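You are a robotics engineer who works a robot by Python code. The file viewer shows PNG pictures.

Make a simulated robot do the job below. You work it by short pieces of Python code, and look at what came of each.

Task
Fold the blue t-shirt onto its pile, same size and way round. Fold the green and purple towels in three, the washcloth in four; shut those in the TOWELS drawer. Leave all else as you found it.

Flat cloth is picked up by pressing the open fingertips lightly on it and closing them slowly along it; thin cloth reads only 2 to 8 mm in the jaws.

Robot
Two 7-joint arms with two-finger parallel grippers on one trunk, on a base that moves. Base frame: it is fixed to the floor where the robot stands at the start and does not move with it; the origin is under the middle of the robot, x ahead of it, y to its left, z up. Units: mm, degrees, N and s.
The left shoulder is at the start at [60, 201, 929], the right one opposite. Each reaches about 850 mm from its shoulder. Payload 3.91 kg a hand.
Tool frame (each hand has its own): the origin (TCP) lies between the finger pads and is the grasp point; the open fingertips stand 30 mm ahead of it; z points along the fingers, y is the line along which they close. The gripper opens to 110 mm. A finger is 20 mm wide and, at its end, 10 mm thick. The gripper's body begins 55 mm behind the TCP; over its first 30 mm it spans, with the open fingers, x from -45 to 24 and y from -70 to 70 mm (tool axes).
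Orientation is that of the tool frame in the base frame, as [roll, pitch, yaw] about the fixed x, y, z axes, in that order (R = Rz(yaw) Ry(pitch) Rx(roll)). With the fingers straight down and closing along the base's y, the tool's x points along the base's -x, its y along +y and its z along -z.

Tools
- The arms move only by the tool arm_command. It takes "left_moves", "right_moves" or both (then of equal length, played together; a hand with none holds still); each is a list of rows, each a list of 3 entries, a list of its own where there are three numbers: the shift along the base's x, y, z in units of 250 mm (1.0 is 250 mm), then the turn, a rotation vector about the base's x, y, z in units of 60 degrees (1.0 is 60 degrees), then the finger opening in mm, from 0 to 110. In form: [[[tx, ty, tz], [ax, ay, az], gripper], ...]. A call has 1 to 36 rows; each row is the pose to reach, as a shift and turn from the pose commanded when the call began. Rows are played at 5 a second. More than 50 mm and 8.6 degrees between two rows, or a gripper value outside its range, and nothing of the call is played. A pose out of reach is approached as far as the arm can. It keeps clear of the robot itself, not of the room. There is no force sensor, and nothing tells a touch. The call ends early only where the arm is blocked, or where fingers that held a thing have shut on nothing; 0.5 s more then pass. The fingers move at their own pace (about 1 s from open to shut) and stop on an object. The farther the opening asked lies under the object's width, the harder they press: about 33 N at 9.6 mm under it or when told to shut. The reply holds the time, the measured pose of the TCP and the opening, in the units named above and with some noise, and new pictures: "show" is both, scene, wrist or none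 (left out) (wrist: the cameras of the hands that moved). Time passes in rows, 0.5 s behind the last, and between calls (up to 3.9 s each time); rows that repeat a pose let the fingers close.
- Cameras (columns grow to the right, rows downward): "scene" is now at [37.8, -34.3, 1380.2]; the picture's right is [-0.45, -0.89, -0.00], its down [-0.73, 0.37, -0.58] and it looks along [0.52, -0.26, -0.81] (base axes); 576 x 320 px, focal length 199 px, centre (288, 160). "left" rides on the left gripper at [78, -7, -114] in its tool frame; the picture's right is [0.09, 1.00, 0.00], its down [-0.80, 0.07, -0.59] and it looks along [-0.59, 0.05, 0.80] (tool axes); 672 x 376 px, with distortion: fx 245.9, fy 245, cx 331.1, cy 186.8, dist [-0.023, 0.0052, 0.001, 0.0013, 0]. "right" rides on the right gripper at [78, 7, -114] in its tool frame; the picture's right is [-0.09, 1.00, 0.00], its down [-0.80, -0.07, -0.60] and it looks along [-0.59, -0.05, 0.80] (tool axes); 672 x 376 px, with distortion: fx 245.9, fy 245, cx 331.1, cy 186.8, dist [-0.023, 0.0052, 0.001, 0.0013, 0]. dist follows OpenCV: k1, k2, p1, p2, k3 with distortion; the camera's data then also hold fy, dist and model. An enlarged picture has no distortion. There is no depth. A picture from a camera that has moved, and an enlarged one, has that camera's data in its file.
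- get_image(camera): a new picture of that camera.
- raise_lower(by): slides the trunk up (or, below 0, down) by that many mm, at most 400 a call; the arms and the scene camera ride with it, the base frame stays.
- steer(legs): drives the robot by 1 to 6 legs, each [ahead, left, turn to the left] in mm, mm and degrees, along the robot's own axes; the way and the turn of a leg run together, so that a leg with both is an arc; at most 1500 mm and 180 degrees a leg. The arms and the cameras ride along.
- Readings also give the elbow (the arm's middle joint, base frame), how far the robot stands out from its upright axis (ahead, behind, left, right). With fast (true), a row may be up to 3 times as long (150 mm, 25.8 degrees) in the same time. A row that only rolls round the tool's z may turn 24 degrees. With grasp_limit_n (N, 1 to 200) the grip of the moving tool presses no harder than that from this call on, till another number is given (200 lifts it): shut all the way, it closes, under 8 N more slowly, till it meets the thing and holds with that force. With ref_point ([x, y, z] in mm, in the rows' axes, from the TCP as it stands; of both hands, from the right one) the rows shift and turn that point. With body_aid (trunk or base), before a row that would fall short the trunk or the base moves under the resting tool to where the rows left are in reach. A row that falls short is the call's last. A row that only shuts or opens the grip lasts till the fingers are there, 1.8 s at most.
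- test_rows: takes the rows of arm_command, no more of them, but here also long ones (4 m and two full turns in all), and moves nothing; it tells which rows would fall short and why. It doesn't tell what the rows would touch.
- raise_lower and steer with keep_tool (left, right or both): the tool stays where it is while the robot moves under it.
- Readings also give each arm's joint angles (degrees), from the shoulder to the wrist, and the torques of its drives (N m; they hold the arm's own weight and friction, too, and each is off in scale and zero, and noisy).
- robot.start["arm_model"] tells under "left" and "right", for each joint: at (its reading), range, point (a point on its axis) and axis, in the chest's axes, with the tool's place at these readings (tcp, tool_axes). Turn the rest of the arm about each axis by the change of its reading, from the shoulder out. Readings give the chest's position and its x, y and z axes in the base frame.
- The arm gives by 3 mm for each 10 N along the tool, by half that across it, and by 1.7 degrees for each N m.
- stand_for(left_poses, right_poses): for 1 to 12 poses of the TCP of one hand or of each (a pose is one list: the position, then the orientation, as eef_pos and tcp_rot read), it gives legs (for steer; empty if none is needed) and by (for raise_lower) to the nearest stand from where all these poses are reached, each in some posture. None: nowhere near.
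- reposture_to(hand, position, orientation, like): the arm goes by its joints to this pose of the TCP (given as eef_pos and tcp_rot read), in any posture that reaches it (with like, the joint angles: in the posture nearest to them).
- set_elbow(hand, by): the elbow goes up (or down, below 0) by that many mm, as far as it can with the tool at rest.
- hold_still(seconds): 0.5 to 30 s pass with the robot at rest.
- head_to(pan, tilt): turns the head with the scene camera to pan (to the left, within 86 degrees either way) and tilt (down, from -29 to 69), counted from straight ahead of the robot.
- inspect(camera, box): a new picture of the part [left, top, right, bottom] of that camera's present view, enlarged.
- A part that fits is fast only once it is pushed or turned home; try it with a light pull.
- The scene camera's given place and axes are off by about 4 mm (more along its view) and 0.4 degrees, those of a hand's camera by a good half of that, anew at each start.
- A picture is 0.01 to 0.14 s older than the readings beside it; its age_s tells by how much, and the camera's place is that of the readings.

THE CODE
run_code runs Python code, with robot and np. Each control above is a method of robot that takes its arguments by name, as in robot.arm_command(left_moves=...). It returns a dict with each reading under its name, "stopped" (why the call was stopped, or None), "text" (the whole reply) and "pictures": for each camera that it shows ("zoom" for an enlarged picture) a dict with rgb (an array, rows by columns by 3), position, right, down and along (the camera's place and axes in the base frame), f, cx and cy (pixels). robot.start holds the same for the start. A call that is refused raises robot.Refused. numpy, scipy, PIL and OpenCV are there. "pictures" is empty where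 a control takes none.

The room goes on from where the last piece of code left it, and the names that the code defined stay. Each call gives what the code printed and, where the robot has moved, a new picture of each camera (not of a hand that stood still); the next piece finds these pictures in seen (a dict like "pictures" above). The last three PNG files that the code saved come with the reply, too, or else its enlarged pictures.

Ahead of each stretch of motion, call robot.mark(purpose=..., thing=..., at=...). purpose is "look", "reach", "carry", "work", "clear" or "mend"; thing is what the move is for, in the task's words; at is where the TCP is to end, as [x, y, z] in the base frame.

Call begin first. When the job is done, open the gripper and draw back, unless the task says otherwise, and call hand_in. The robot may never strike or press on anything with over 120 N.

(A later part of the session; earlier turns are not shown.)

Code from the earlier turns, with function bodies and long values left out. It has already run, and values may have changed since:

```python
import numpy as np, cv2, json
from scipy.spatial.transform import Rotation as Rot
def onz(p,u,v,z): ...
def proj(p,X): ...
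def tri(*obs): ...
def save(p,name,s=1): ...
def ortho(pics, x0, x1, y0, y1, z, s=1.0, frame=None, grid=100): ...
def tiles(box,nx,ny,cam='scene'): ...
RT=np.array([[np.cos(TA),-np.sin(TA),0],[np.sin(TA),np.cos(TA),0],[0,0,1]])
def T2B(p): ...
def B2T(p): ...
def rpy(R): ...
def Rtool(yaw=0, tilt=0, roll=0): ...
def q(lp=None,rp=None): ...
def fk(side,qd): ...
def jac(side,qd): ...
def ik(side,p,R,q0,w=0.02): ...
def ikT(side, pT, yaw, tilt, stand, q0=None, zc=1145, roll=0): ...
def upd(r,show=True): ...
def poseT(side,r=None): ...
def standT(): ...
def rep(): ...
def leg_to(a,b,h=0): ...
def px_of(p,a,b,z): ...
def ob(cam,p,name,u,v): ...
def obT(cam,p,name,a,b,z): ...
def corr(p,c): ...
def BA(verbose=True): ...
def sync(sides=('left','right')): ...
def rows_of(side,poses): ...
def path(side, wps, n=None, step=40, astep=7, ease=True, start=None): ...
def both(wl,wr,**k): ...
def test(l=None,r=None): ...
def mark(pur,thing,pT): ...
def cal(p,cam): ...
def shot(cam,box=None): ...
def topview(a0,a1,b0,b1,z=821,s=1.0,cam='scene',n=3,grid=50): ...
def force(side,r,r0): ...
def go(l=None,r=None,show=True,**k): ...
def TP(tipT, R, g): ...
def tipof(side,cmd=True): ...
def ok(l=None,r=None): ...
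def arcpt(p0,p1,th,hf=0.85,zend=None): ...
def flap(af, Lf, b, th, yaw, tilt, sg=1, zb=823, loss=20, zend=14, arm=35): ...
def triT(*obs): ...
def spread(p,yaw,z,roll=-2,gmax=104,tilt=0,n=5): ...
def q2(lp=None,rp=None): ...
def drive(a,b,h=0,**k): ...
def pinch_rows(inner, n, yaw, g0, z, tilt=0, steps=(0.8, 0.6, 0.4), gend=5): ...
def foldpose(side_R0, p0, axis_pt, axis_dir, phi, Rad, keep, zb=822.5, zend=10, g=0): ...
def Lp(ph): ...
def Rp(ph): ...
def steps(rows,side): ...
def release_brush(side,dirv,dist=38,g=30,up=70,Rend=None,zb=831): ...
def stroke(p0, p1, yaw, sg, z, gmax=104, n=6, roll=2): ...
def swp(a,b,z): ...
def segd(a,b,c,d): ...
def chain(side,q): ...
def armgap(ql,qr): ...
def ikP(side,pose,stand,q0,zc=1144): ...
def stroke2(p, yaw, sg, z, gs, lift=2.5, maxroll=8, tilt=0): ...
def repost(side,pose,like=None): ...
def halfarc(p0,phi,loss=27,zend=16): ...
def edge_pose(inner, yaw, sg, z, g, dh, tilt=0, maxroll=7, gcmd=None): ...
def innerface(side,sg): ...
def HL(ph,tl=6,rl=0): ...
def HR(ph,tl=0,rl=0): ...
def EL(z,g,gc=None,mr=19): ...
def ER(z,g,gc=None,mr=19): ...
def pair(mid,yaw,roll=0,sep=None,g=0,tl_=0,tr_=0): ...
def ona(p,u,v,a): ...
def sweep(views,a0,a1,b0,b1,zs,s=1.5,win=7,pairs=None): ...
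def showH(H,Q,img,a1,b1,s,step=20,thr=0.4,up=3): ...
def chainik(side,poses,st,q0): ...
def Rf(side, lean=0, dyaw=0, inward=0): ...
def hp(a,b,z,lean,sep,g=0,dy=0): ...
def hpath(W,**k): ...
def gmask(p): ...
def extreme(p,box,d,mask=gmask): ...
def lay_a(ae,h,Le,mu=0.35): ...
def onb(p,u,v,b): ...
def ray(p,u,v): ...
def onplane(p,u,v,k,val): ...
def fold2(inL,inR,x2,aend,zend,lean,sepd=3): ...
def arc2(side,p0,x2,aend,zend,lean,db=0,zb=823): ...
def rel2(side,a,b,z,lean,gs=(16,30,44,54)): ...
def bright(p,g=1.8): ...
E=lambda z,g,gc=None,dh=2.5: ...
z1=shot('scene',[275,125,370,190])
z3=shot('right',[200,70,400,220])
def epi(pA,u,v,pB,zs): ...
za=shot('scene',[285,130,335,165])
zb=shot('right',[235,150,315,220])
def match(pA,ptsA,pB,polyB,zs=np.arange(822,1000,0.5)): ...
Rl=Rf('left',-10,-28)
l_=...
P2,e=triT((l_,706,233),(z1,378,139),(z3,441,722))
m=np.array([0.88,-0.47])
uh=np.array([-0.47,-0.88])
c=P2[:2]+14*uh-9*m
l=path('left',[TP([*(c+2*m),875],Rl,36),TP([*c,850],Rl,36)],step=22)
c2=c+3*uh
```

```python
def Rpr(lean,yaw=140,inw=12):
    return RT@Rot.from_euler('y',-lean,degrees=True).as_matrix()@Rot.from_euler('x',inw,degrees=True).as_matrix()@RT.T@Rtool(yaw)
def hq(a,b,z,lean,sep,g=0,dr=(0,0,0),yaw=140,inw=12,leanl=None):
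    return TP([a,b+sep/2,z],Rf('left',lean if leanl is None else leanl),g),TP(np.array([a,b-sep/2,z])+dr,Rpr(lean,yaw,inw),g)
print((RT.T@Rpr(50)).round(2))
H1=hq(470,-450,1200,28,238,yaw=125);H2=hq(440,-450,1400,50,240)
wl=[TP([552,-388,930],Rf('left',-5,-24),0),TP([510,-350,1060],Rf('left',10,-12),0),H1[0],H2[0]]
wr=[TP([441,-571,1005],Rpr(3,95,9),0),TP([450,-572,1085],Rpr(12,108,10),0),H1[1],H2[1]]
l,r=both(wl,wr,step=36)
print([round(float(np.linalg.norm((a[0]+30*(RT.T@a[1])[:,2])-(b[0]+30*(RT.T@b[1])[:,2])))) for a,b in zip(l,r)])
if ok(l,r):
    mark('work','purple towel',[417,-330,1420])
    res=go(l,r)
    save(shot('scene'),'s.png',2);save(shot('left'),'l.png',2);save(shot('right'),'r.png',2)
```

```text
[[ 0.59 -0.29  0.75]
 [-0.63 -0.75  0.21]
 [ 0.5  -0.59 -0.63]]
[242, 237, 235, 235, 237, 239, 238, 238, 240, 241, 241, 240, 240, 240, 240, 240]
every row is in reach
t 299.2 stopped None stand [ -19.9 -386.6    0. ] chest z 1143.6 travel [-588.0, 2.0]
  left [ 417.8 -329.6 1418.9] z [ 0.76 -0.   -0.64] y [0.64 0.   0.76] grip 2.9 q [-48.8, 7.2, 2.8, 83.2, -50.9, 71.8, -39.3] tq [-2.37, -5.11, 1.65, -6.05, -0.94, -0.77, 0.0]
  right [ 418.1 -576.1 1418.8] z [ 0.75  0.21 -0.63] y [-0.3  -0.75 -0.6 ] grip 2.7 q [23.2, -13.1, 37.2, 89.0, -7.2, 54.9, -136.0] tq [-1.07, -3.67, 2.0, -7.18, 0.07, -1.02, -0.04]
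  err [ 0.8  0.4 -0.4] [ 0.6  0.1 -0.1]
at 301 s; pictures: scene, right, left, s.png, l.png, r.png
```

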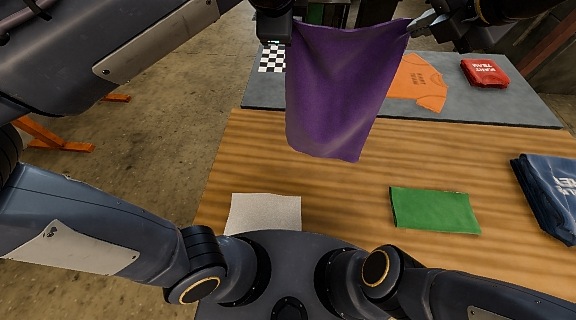

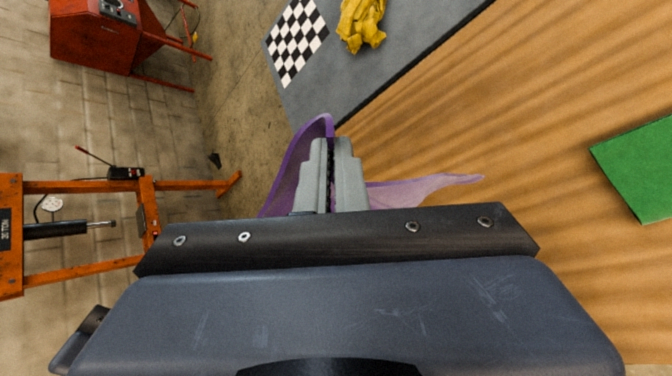

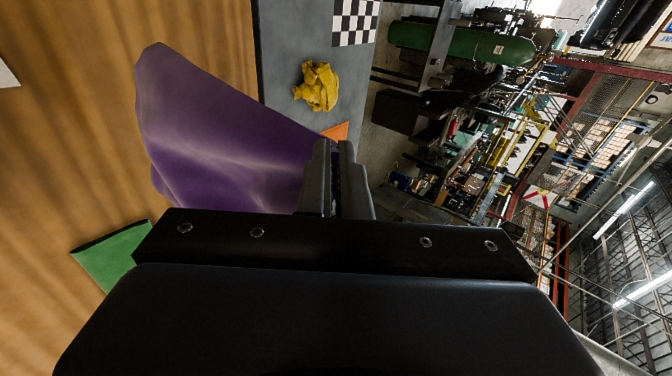

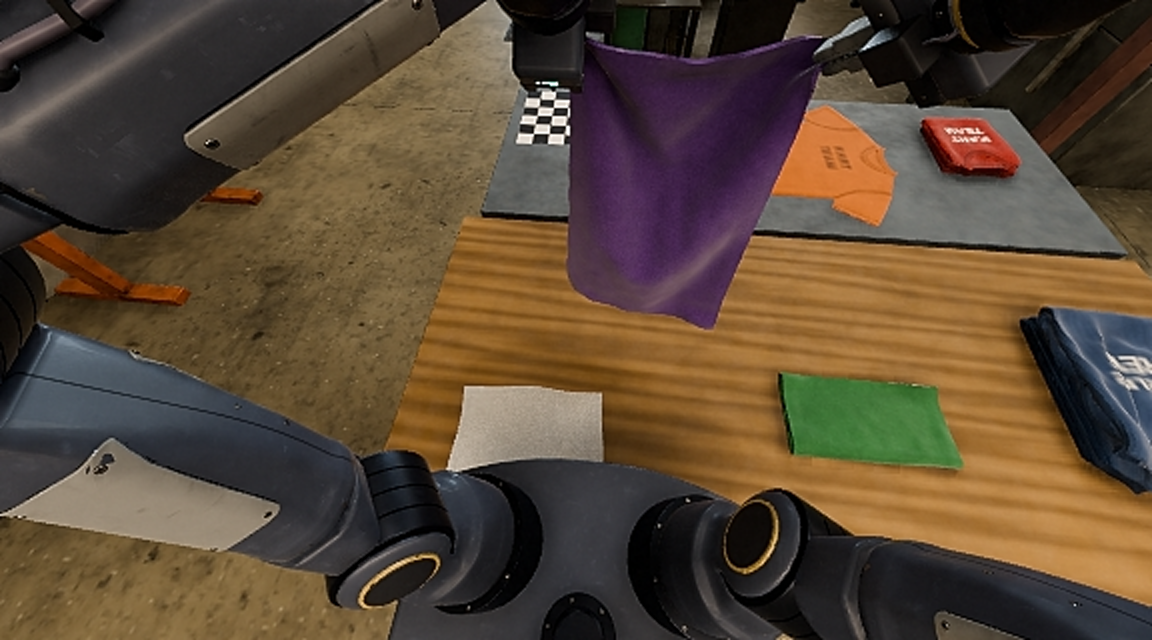

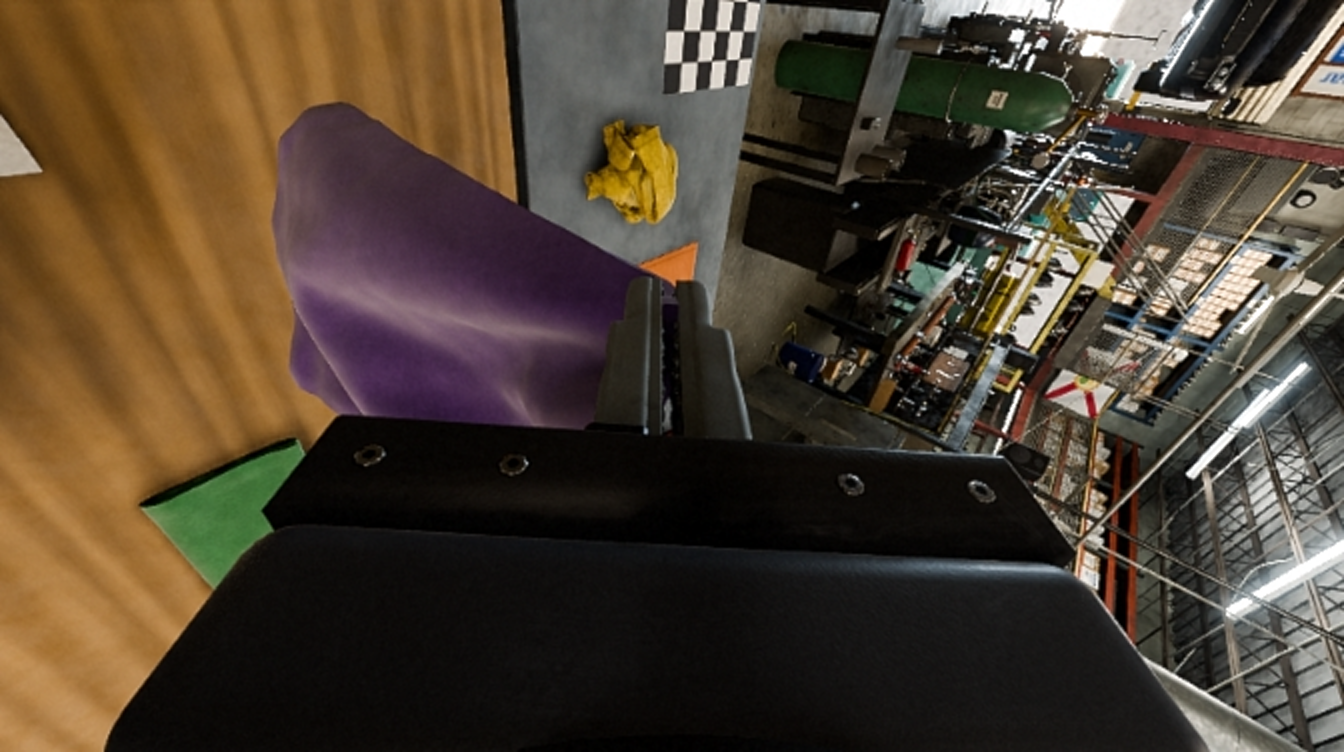

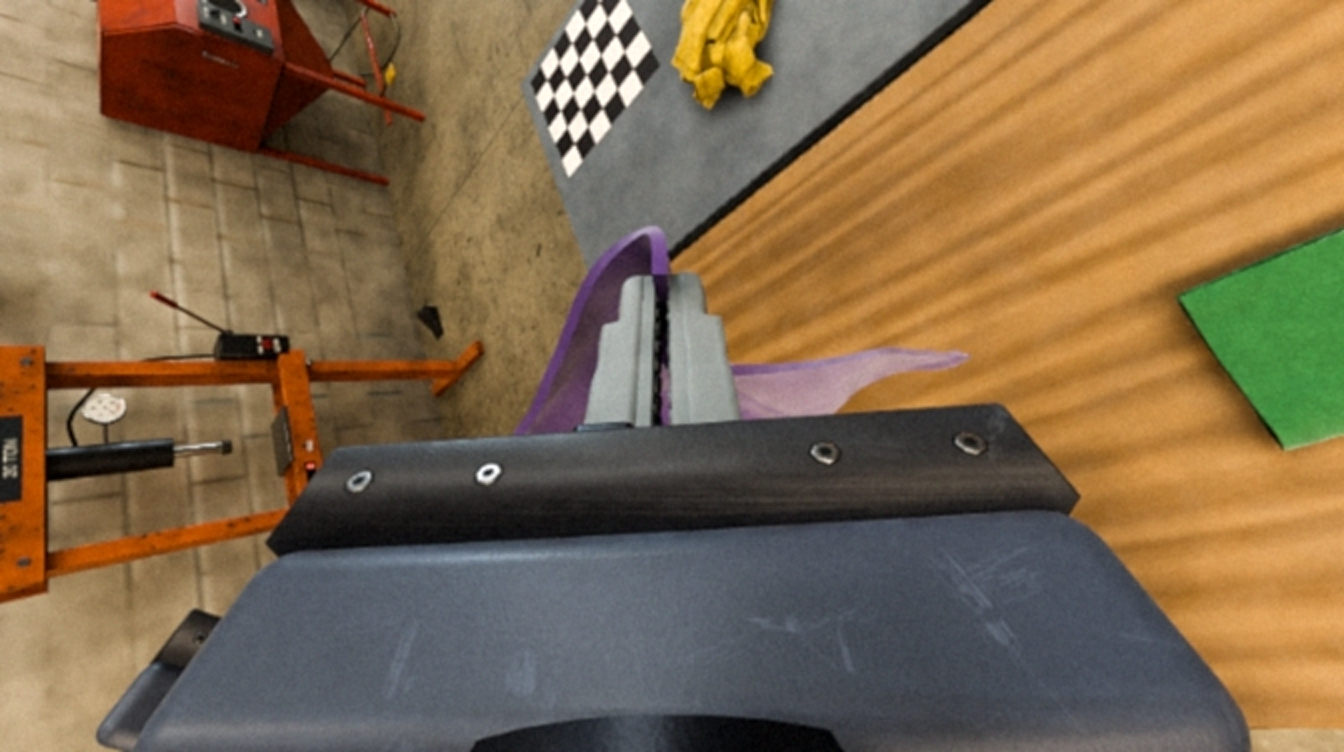

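```python
z1=shot('scene',[255,0,455,175]);save(bright(z1,1.7),'z1.png',2)
z2=shot('left',[110,30,350,225]);save(bright(z2,1.7),'z2.png',2)
z3=shot('right',[240,100,520,225]);save(bright(z3,1.0),'z3.png',1.5)
```

```text
at 302 s; pictures: z1.png, z2.png, z3.png
```

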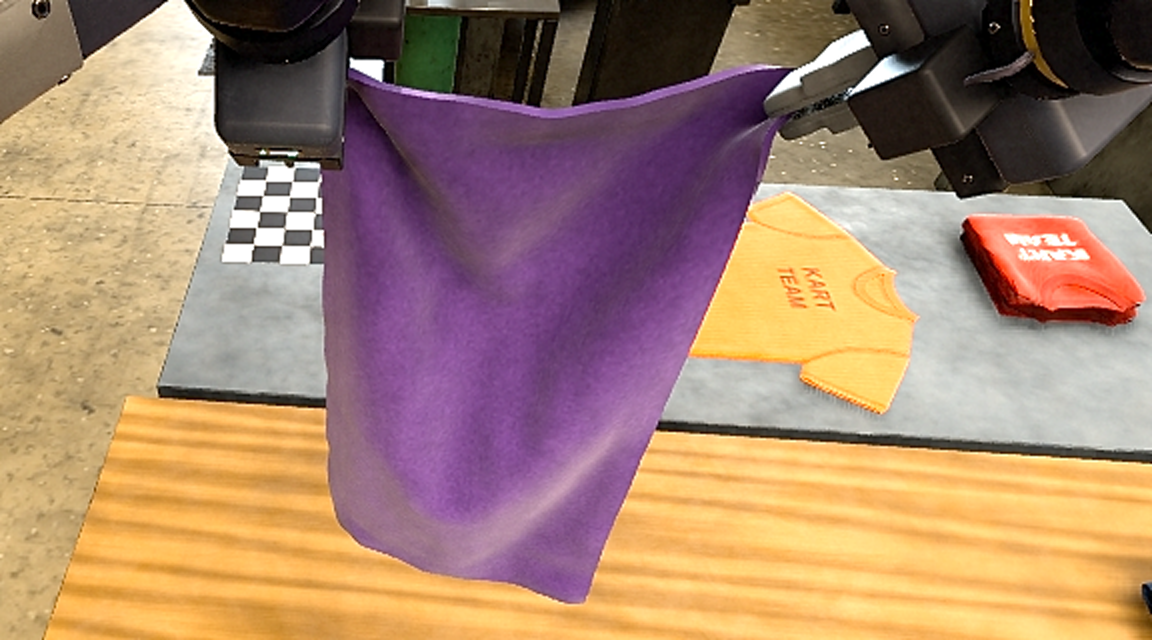

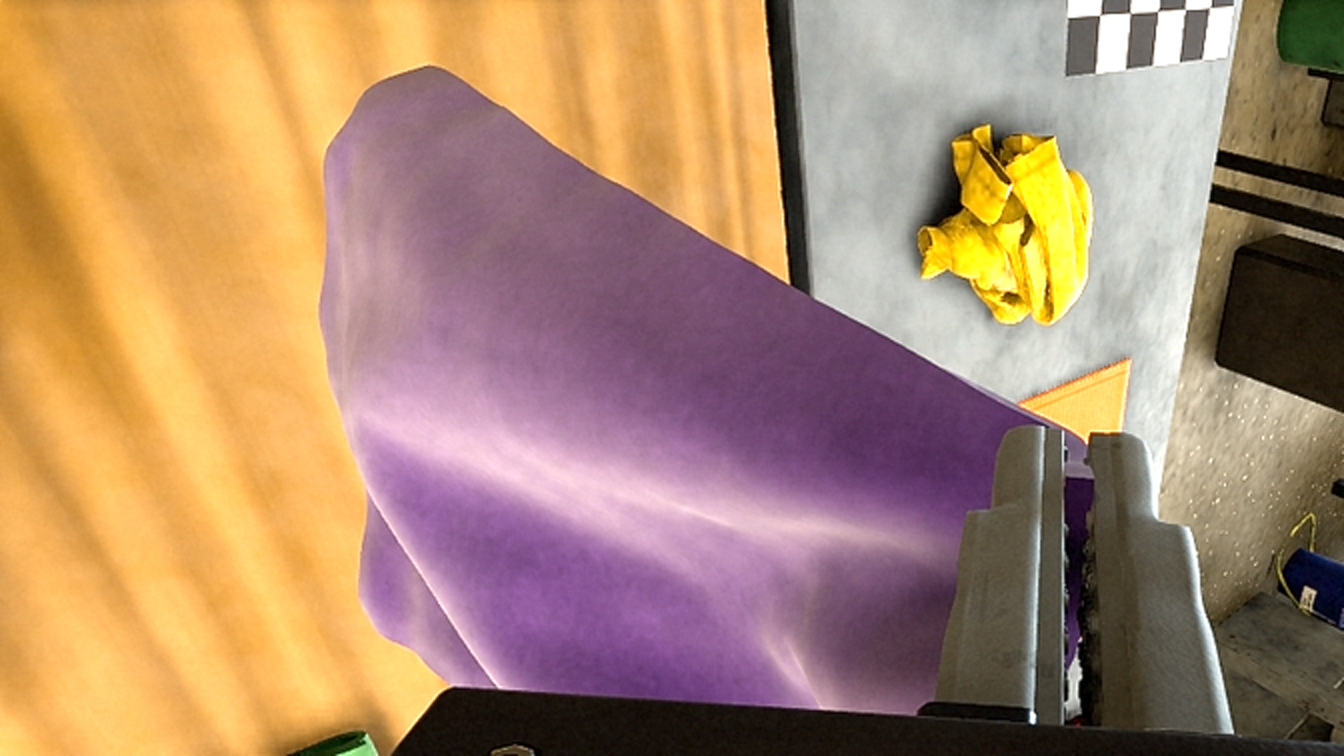

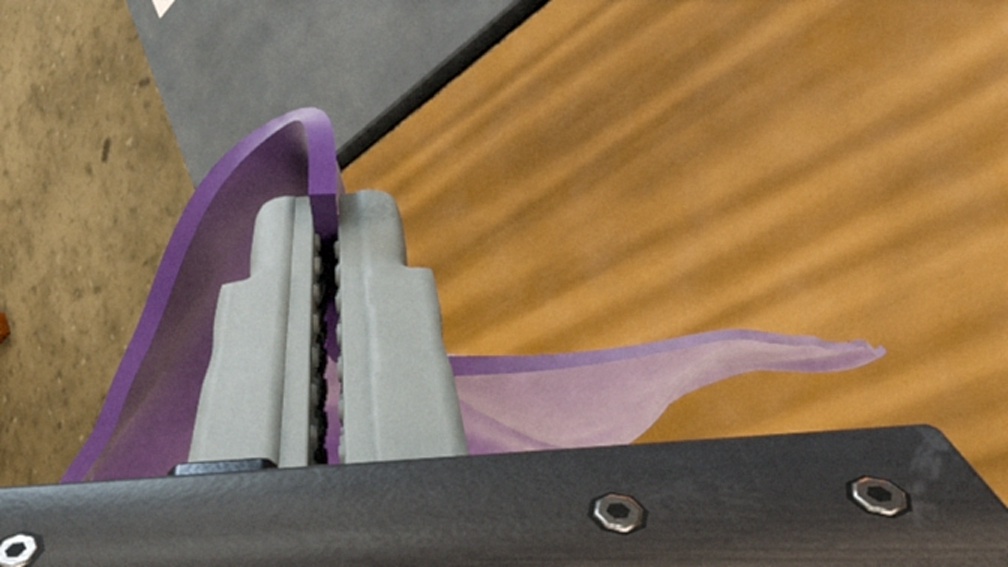

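```python
z4=shot('scene',[385,0,445,45]);save(bright(z4,1.5),'z1.png',2)
print('BR',triT((z1,586,602),(z3,885/1.5*2,352/1.5*2)))
print('BR2',triT((z1,586,602),(z2,375,635)))
print('BL',triT((z1,338,525),(z2,430,66)))
print(tipof('left',False),tipof('right',False))
```

```text
BR (array([ 408.3, -593.1,  961.8]), [0.3, 0.3])
BR2 (array([ 404.5, -592.2,  969.9]), [1.9, 1.9])
BL (array([ 540.8, -337. ,  882.9]), [4.9, 4.9])
[ 440.76116605 -329.72483729 1399.57640883] [ 440.59655514 -569.94971847 1399.93525948]
at 302 s; pictures: z1.png
```

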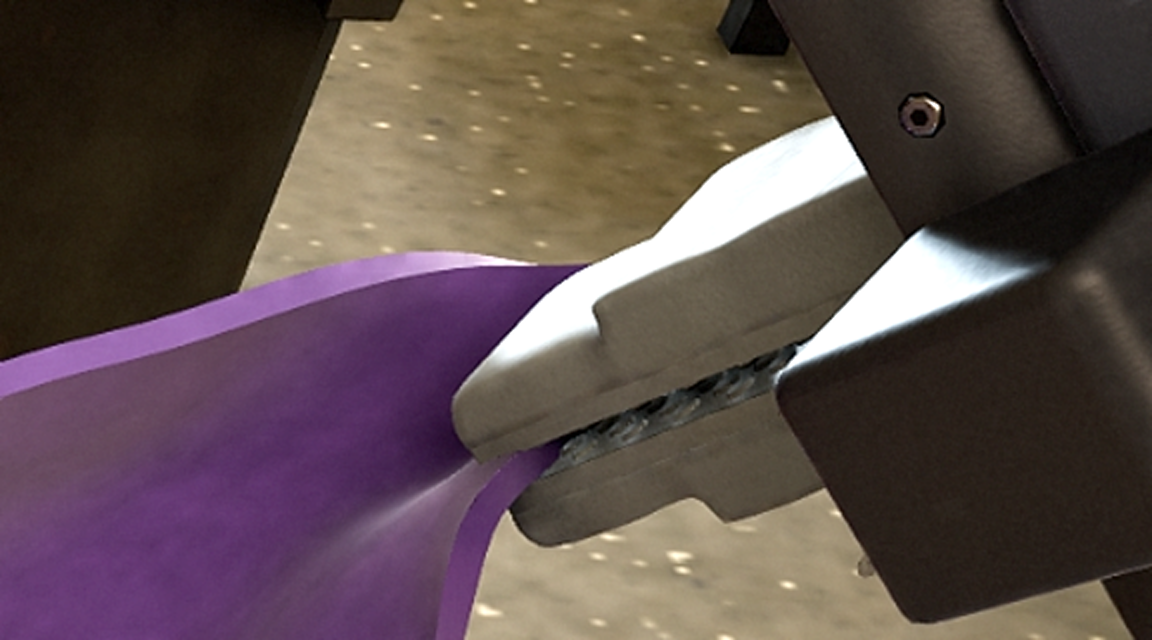

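```python
mark('carry','purple towel',[137,-523,1419])
res=drive(-300,-580,0)
BP=-581
W=[hq(300,-600,1350,50,248),hq(410,BP,1290,50,252),hq(380,BP,1250,50,254)]
for ae,h,ln in ((405,370,50),(398,290,48),(393,200,42),(390,130,36),(388,100,32)):
    a=ae-(lay_a(0,h,450));print(round(a),h);W.append(hq(a,BP,820+h,ln,256))
l,r=hpath(W,step=28)
print(len(l));ok(l,r)
```

```text
t 305.0 stopped None stand [-298.3 -578.8   -0.2] chest z 1143.6 travel [-588.0, 2.0]
  left [ 141.3 -521.2 1419. ] z [ 0.76 -0.01 -0.64] y [ 0.64 -0.    0.76] grip 2.9 q [-48.8, 7.2, 2.8, 83.2, -50.9, 71.8, -39.3] tq [-2.14, -5.64, 2.21, -5.88, -0.94, -0.83, -0.06]
  right [ 141.  -767.9 1418.9] z [ 0.75  0.21 -0.63] y [-0.29 -0.75 -0.6 ] grip 2.7 q [23.0, -13.0, 36.9, 88.9, -6.8, 55.0, -136.7] tq [-1.23, -4.12, 1.83, -7.16, 0.16, -1.06, -0.09]
270 370
161 290
63 200
3 130
-20 100
31
left hand would fall short: row 28, 29, 30, 31 (row 28: joint 4 at its end (1 is at the shoulder); short by 23.0 mm and 1.0 degrees; the last pose is in reach with the trunk moved by -150.0 mm; with body_aid the robot looks for a place from which the rows are in reach)
right hand would fall short: row 27, 28, 29, 30, 31 (row 27: joint 4 at its end (1 is at the shoulder); short by 26.0 mm and 1.0 degrees; the last pose is in reach with the trunk moved by -150.0 mm; with body_aid the robot looks for a place from which the rows are in reach)
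at 305 s; pictures: scene, right, left
```

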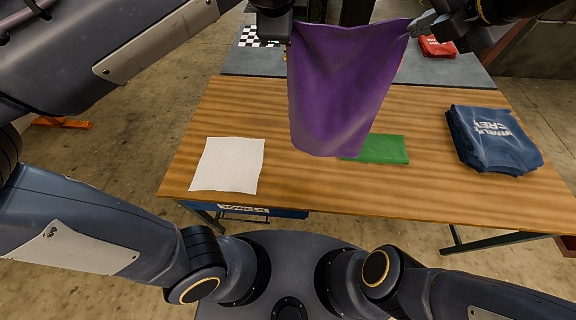

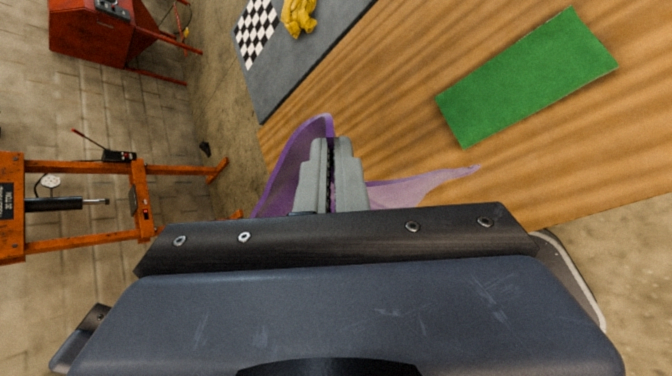

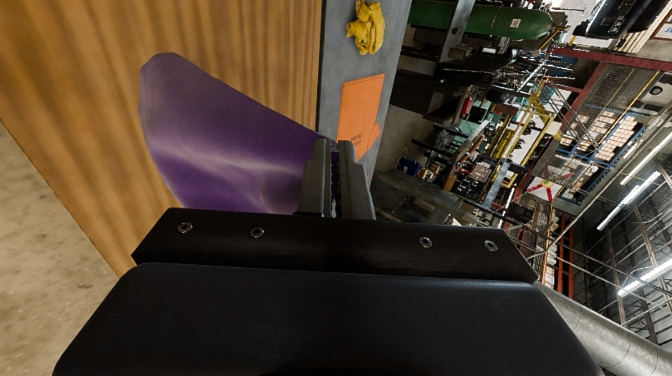

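```python
W=[hq(320,-600,1355,50,248),hq(455,BP,1295,50,252),hq(415,BP,1255,48,254)]
for ae,h,ln in ((432,370,42),(422,290,32),(416,200,20),(412,130,8),(410,105,4)):
    a=ae-(lay_a(0,h,450));print(round(a),h);W.append(hq(a,BP,820+h,ln,256))
l,r=hpath(W,step=28)
print(len(l))
if ok(l,r):
    mark('carry','purple towel',[a,BP+128,955])
    res=go(l,r)
    save(topview(-20,500,-830,-350,z=823,s=1.8),'tv.png');save(bright(shot('left'),1.4),'l.png',2);save(shot('right'),'r.png',2)
```

```text
297 370
185 290
86 200
25 130
5 105
32
every row is in reach
t 316.6 stopped None stand [-298.3 -578.8   -0.2] chest z 1143.8 travel [-588.0, 2.0]
  left [   2.7 -453.1  954.8] z [ 0.07 -0.   -1.  ] y [1.   0.01 0.07] grip 2.8 q [-27.8, 30.5, -9.6, 137.1, -45.6, 21.6, -27.2] tq [-2.83, -9.25, 0.88, -0.8, -0.19, 0.0, 0.04]
  right [   3.6 -714.9  954.2] z [ 0.07  0.21 -0.98] y [-0.63 -0.75 -0.21] grip 2.7 q [16.3, 27.9, 24.7, 139.2, -60.3, 22.7, -78.4] tq [-2.51, -7.69, 2.41, -2.1, 0.06, 0.02, 0.01]
  err [-0.4 -0.1 -0.1] [ 0.4  0.4 -0.1]
at 317 s; pictures: scene, right, left, tv.png, l.png, r.png
```

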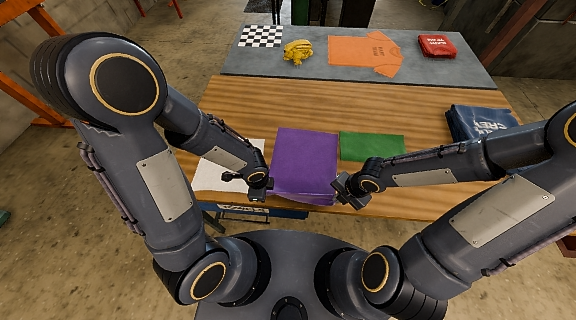

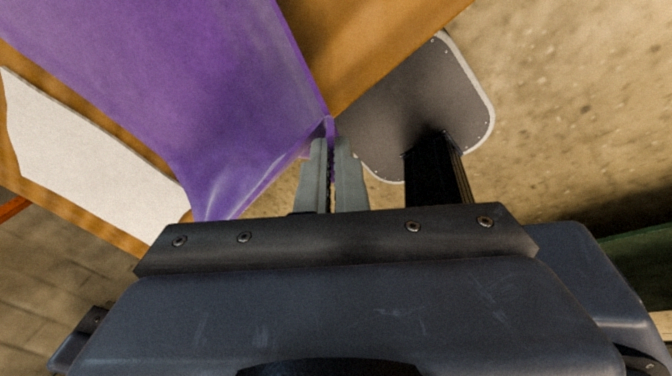

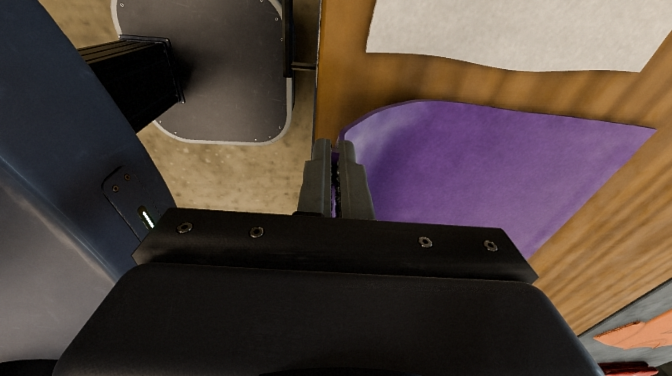

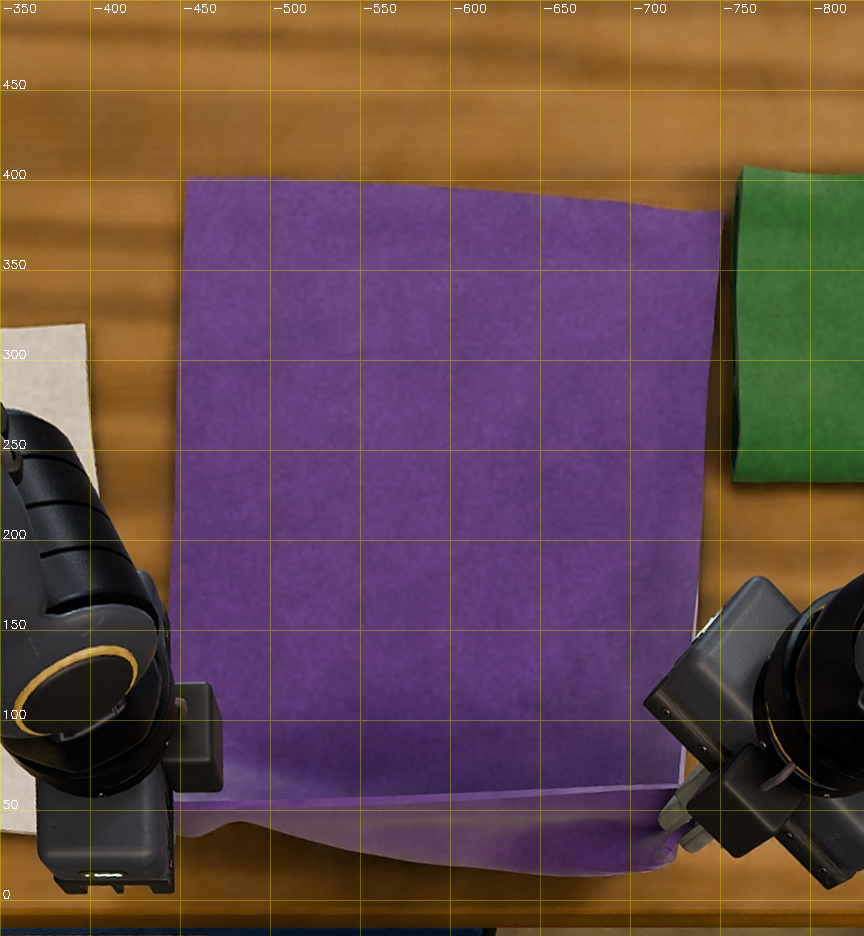

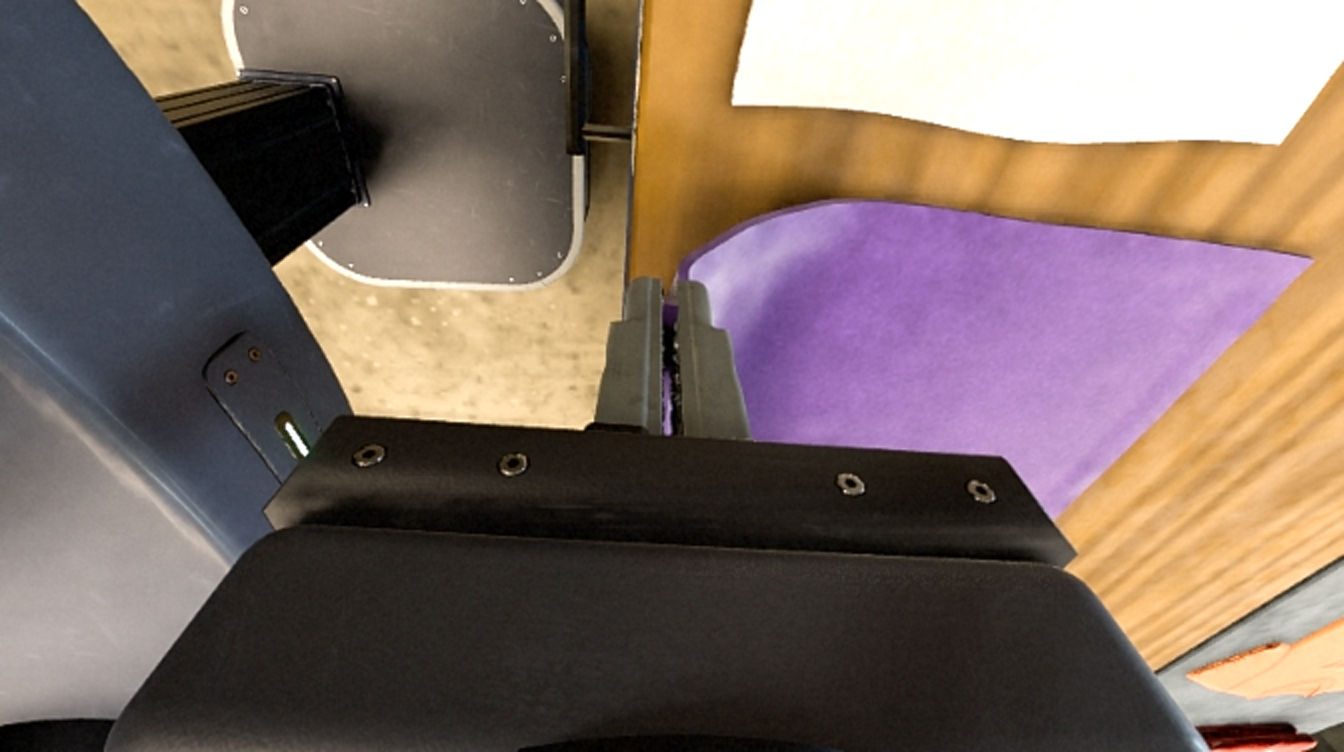

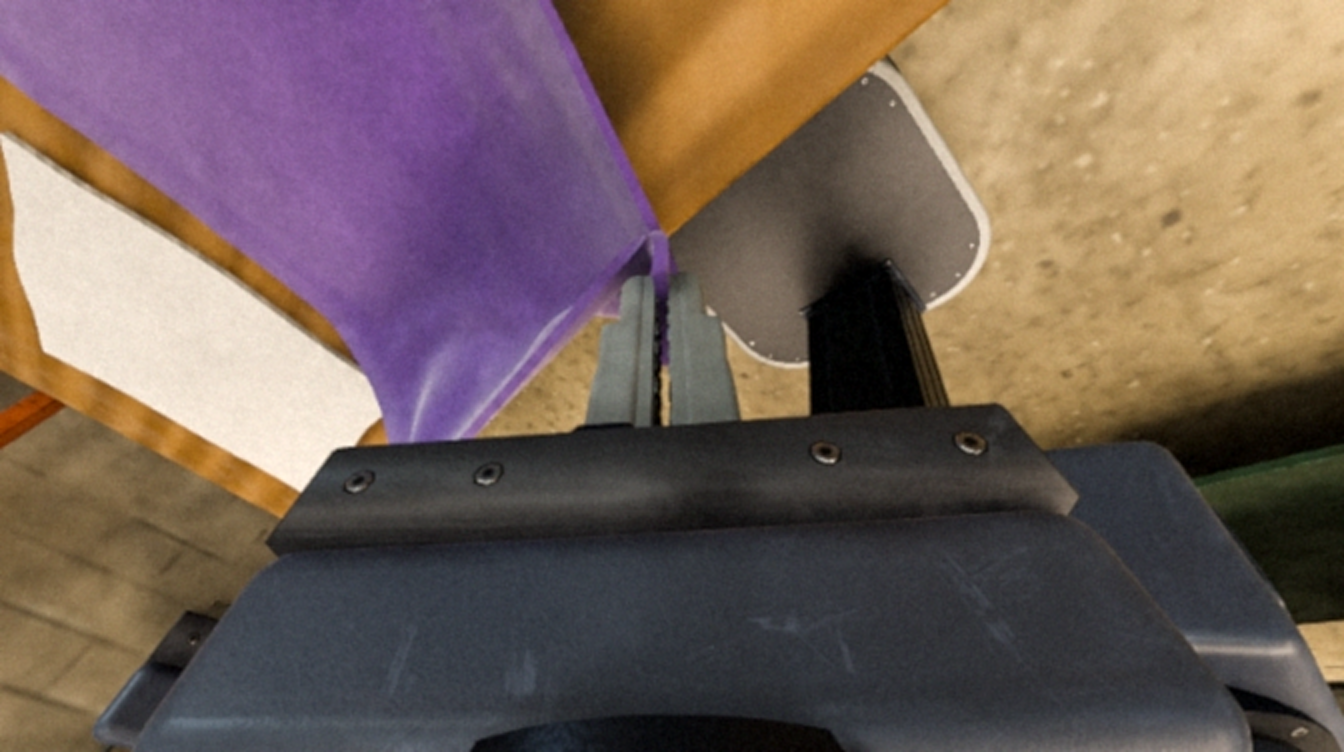

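```python
rep()
l_=shot('left');r_=shot('right')
def pmask(p):
    im=p['rgb'].astype(int);return ((im[...,2]>im[...,1]+10)&(im[...,0]>im[...,1]+3))
def onvplane(p,u,v,q,n):
    o,d=ray(p,u,v);C=B2T(o);d=RT.T@d;n=np.array([*n,0.]);return C+d*((np.array([*q,0.])-C)@n)/(d@n)
m_=pmask(l_);P=[]
for x in list(range(654,440,-30))+list(range(430,338,-10)):
    ys=np.nonzero(m_[80:200,x])[0]
    if len(ys): P.append(onvplane(l_,x,80+ys[0],(200,-445),(0.03,1)))
P=np.array(P);print(P.round().tolist());print(np.linalg.norm(np.diff(P,axis=0),axis=1).sum())
print('far-left corner',onplane(l_,656,129,2,823.5),'tips',tipof('left',False),tipof('right',False))
save(bright(shot('left',[290,100,400,200]),1.8),'z1.png',1.5);save(bright(shot('right',[270,95,400,215]),1.2),'z2.png',1.5)
save(bright(shot('scene',[255,165,355,220]),1.6),'z3.png',2)
```

```text
t 316.6 stopped None stand [-298.3 -578.8   -0.2] chest z 1143.8 travel [-588.0, 2.0]
  left [   2.7 -453.1  954.8] z [ 0.07 -0.   -1.  ] y [1.   0.01 0.07] grip 2.8 q [-27.8, 30.5, -9.6, 137.1, -45.6, 21.6, -27.2] tq [-2.83, -9.25, 0.88, -0.8, -0.19, 0.0, 0.04]
  right [   3.6 -714.9  954.2] z [ 0.07  0.21 -0.98] y [-0.63 -0.75 -0.21] grip 2.7 q [16.3, 27.9, 24.7, 139.2, -60.3, 22.7, -78.4] tq [-2.51, -7.69, 2.41, -2.1, 0.06, 0.02, 0.01]
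[[377.0, -450.0, 840.0], [345.0, -449.0, 833.0], [307.0, -448.0, 830.0], [270.0, -447.0, 828.0], [230.0, -446.0, 830.0], [196.0, -445.0, 828.0], [164.0, -444.0, 821.0], [129.0, -443.0, 823.0], [113.0, -442.0, 825.0], [100.0, -442.0, 829.0], [87.0, -442.0, 836.0], [74.0, -441.0, 846.0], [62.0, -441.0, 856.0], [50.0, -441.0, 867.0], [38.0, -440.0, 882.0], [28.0, -440.0, 895.0], [18.0, -440.0, 910.0], [10.0, -439.0, 925.0]]
413.19836834112925
far-left corner [ 407.2731326  -455.47211631  823.5       ] tips [   4.81911108 -453.16836653  924.87326082] [   5.6524275  -708.6021991   924.93522295]
at 317 s; pictures: z1.png, z2.png, z3.png
```

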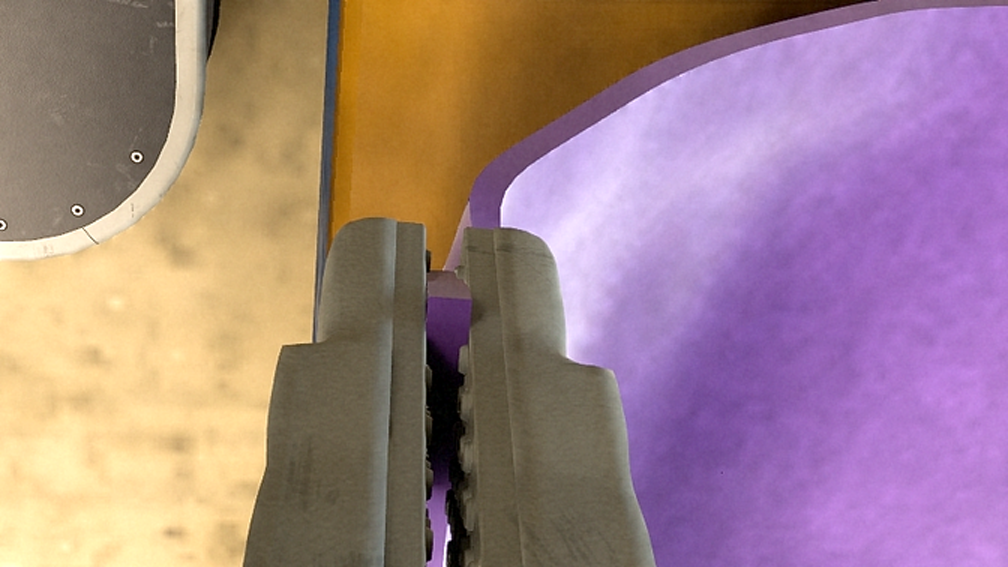

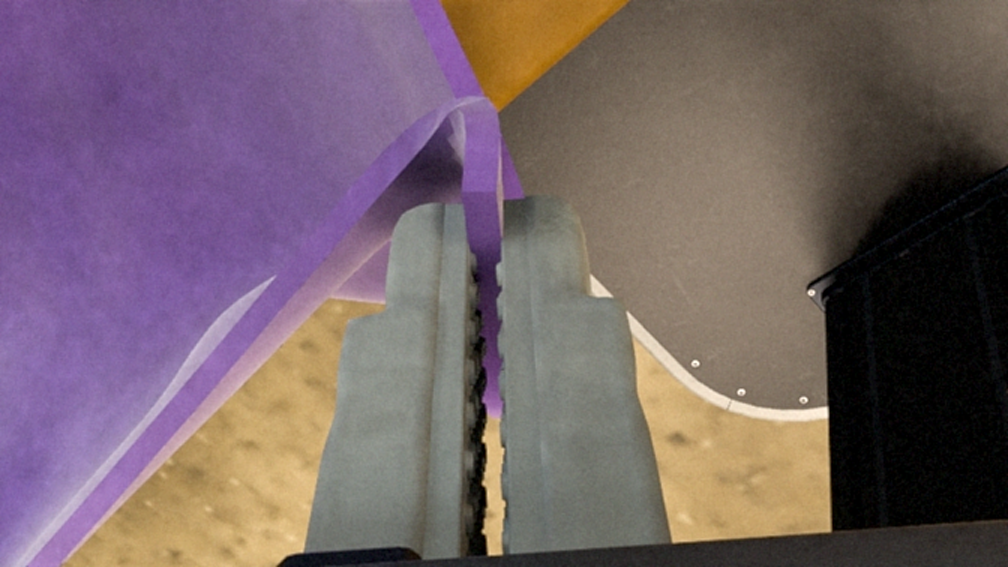

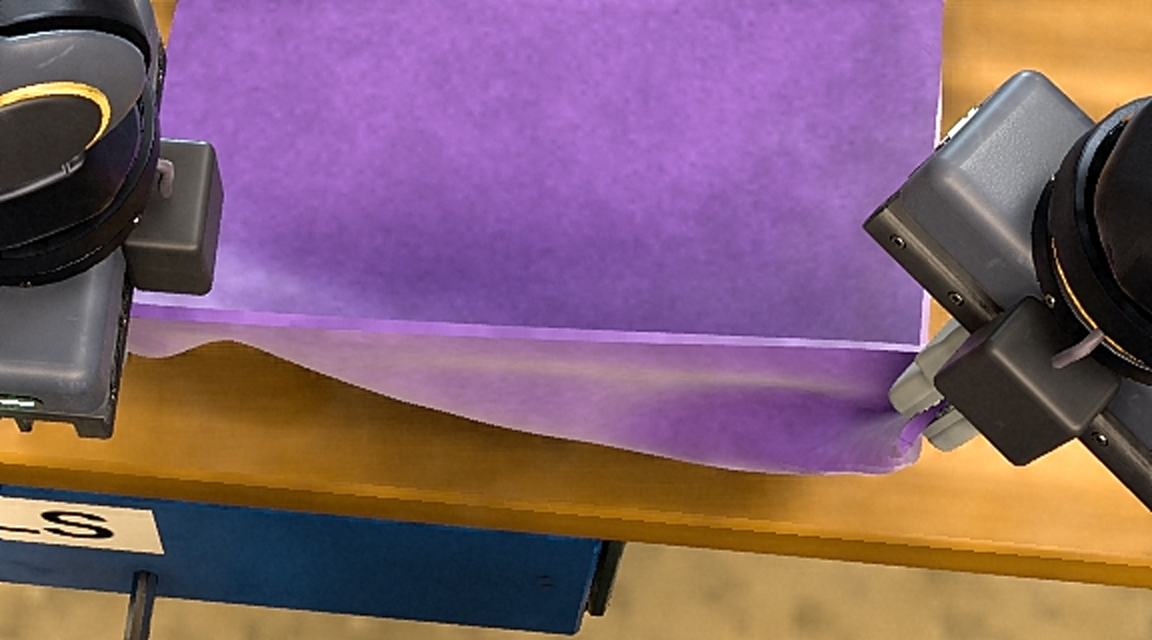

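```python
arc=[(45,936),(87,940),(135,924),(183,884),(203,856)]
wl=[TP([a,b,z],Rf('left',ln,-3*k),0) for (a,z),b,ln,k in zip(arc,(-454,-455.5,-457,-458.5,-459.5),(2,-2,-8,-12,-15),(.2,.4,.6,.8,1))]
wr=[TP([a+da,b,z],Rpr(ln,yw,12),0) for (a,z),da,b,ln,yw in zip(arc,(-5,-10,-15,-18,-19),(-711,-714,-717,-719,-720.5),(2,-2,-6,-8,-10),(150,160,171,182,188))]
l,r=both(wl,wr,step=22,astep=6)
print(len(l),[round(float(np.linalg.norm((a[0]+30*(RT.T@a[1])[:,2])-(b[0]+30*(RT.T@b[1])[:,2])))) for a,b in zip(l,r)])
if ok(l,r):
    mark('work','purple towel',[211,-459,885])
    res=go(l,r)
    save(topview(20,440,-800,-400,z=830,s=2.2),'tv.png');save(bright(shot('left'),1.4),'l.png',2);save(shot('right'),'r.png',2)
```

```text
11 [256, 257, 258, 259, 259, 260, 261, 261, 261, 261, 262]
every row is in reach
t 319.4 stopped None stand [-298.3 -578.8   -0.2] chest z 1143.8 travel [-588.0, 2.0]
  left [ 210.2 -459.4  885.1] z [-0.26  0.01 -0.97] y [ 0.97 -0.05 -0.26] grip 2.8 q [-4.0, 63.2, 4.9, 76.7, -25.8, 61.1, -66.2] tq [-5.95, -17.49, 2.98, -3.22, -0.01, 0.37, -0.08]
  right [ 189.2 -726.1  884.6] z [-0.17  0.21 -0.96] y [ 0.1  -0.97 -0.23] grip 2.7 q [26.0, 62.4, 37.7, 89.0, -50.5, 58.3, -152.2] tq [-5.35, -14.7, 5.81, -2.32, 0.26, 0.02, -0.06]
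  err [-0.5  0.5  0.1] [ 0.1  0.7 -0.3]
at 320 s; pictures: scene, right, left, tv.png, l.png, r.png
```

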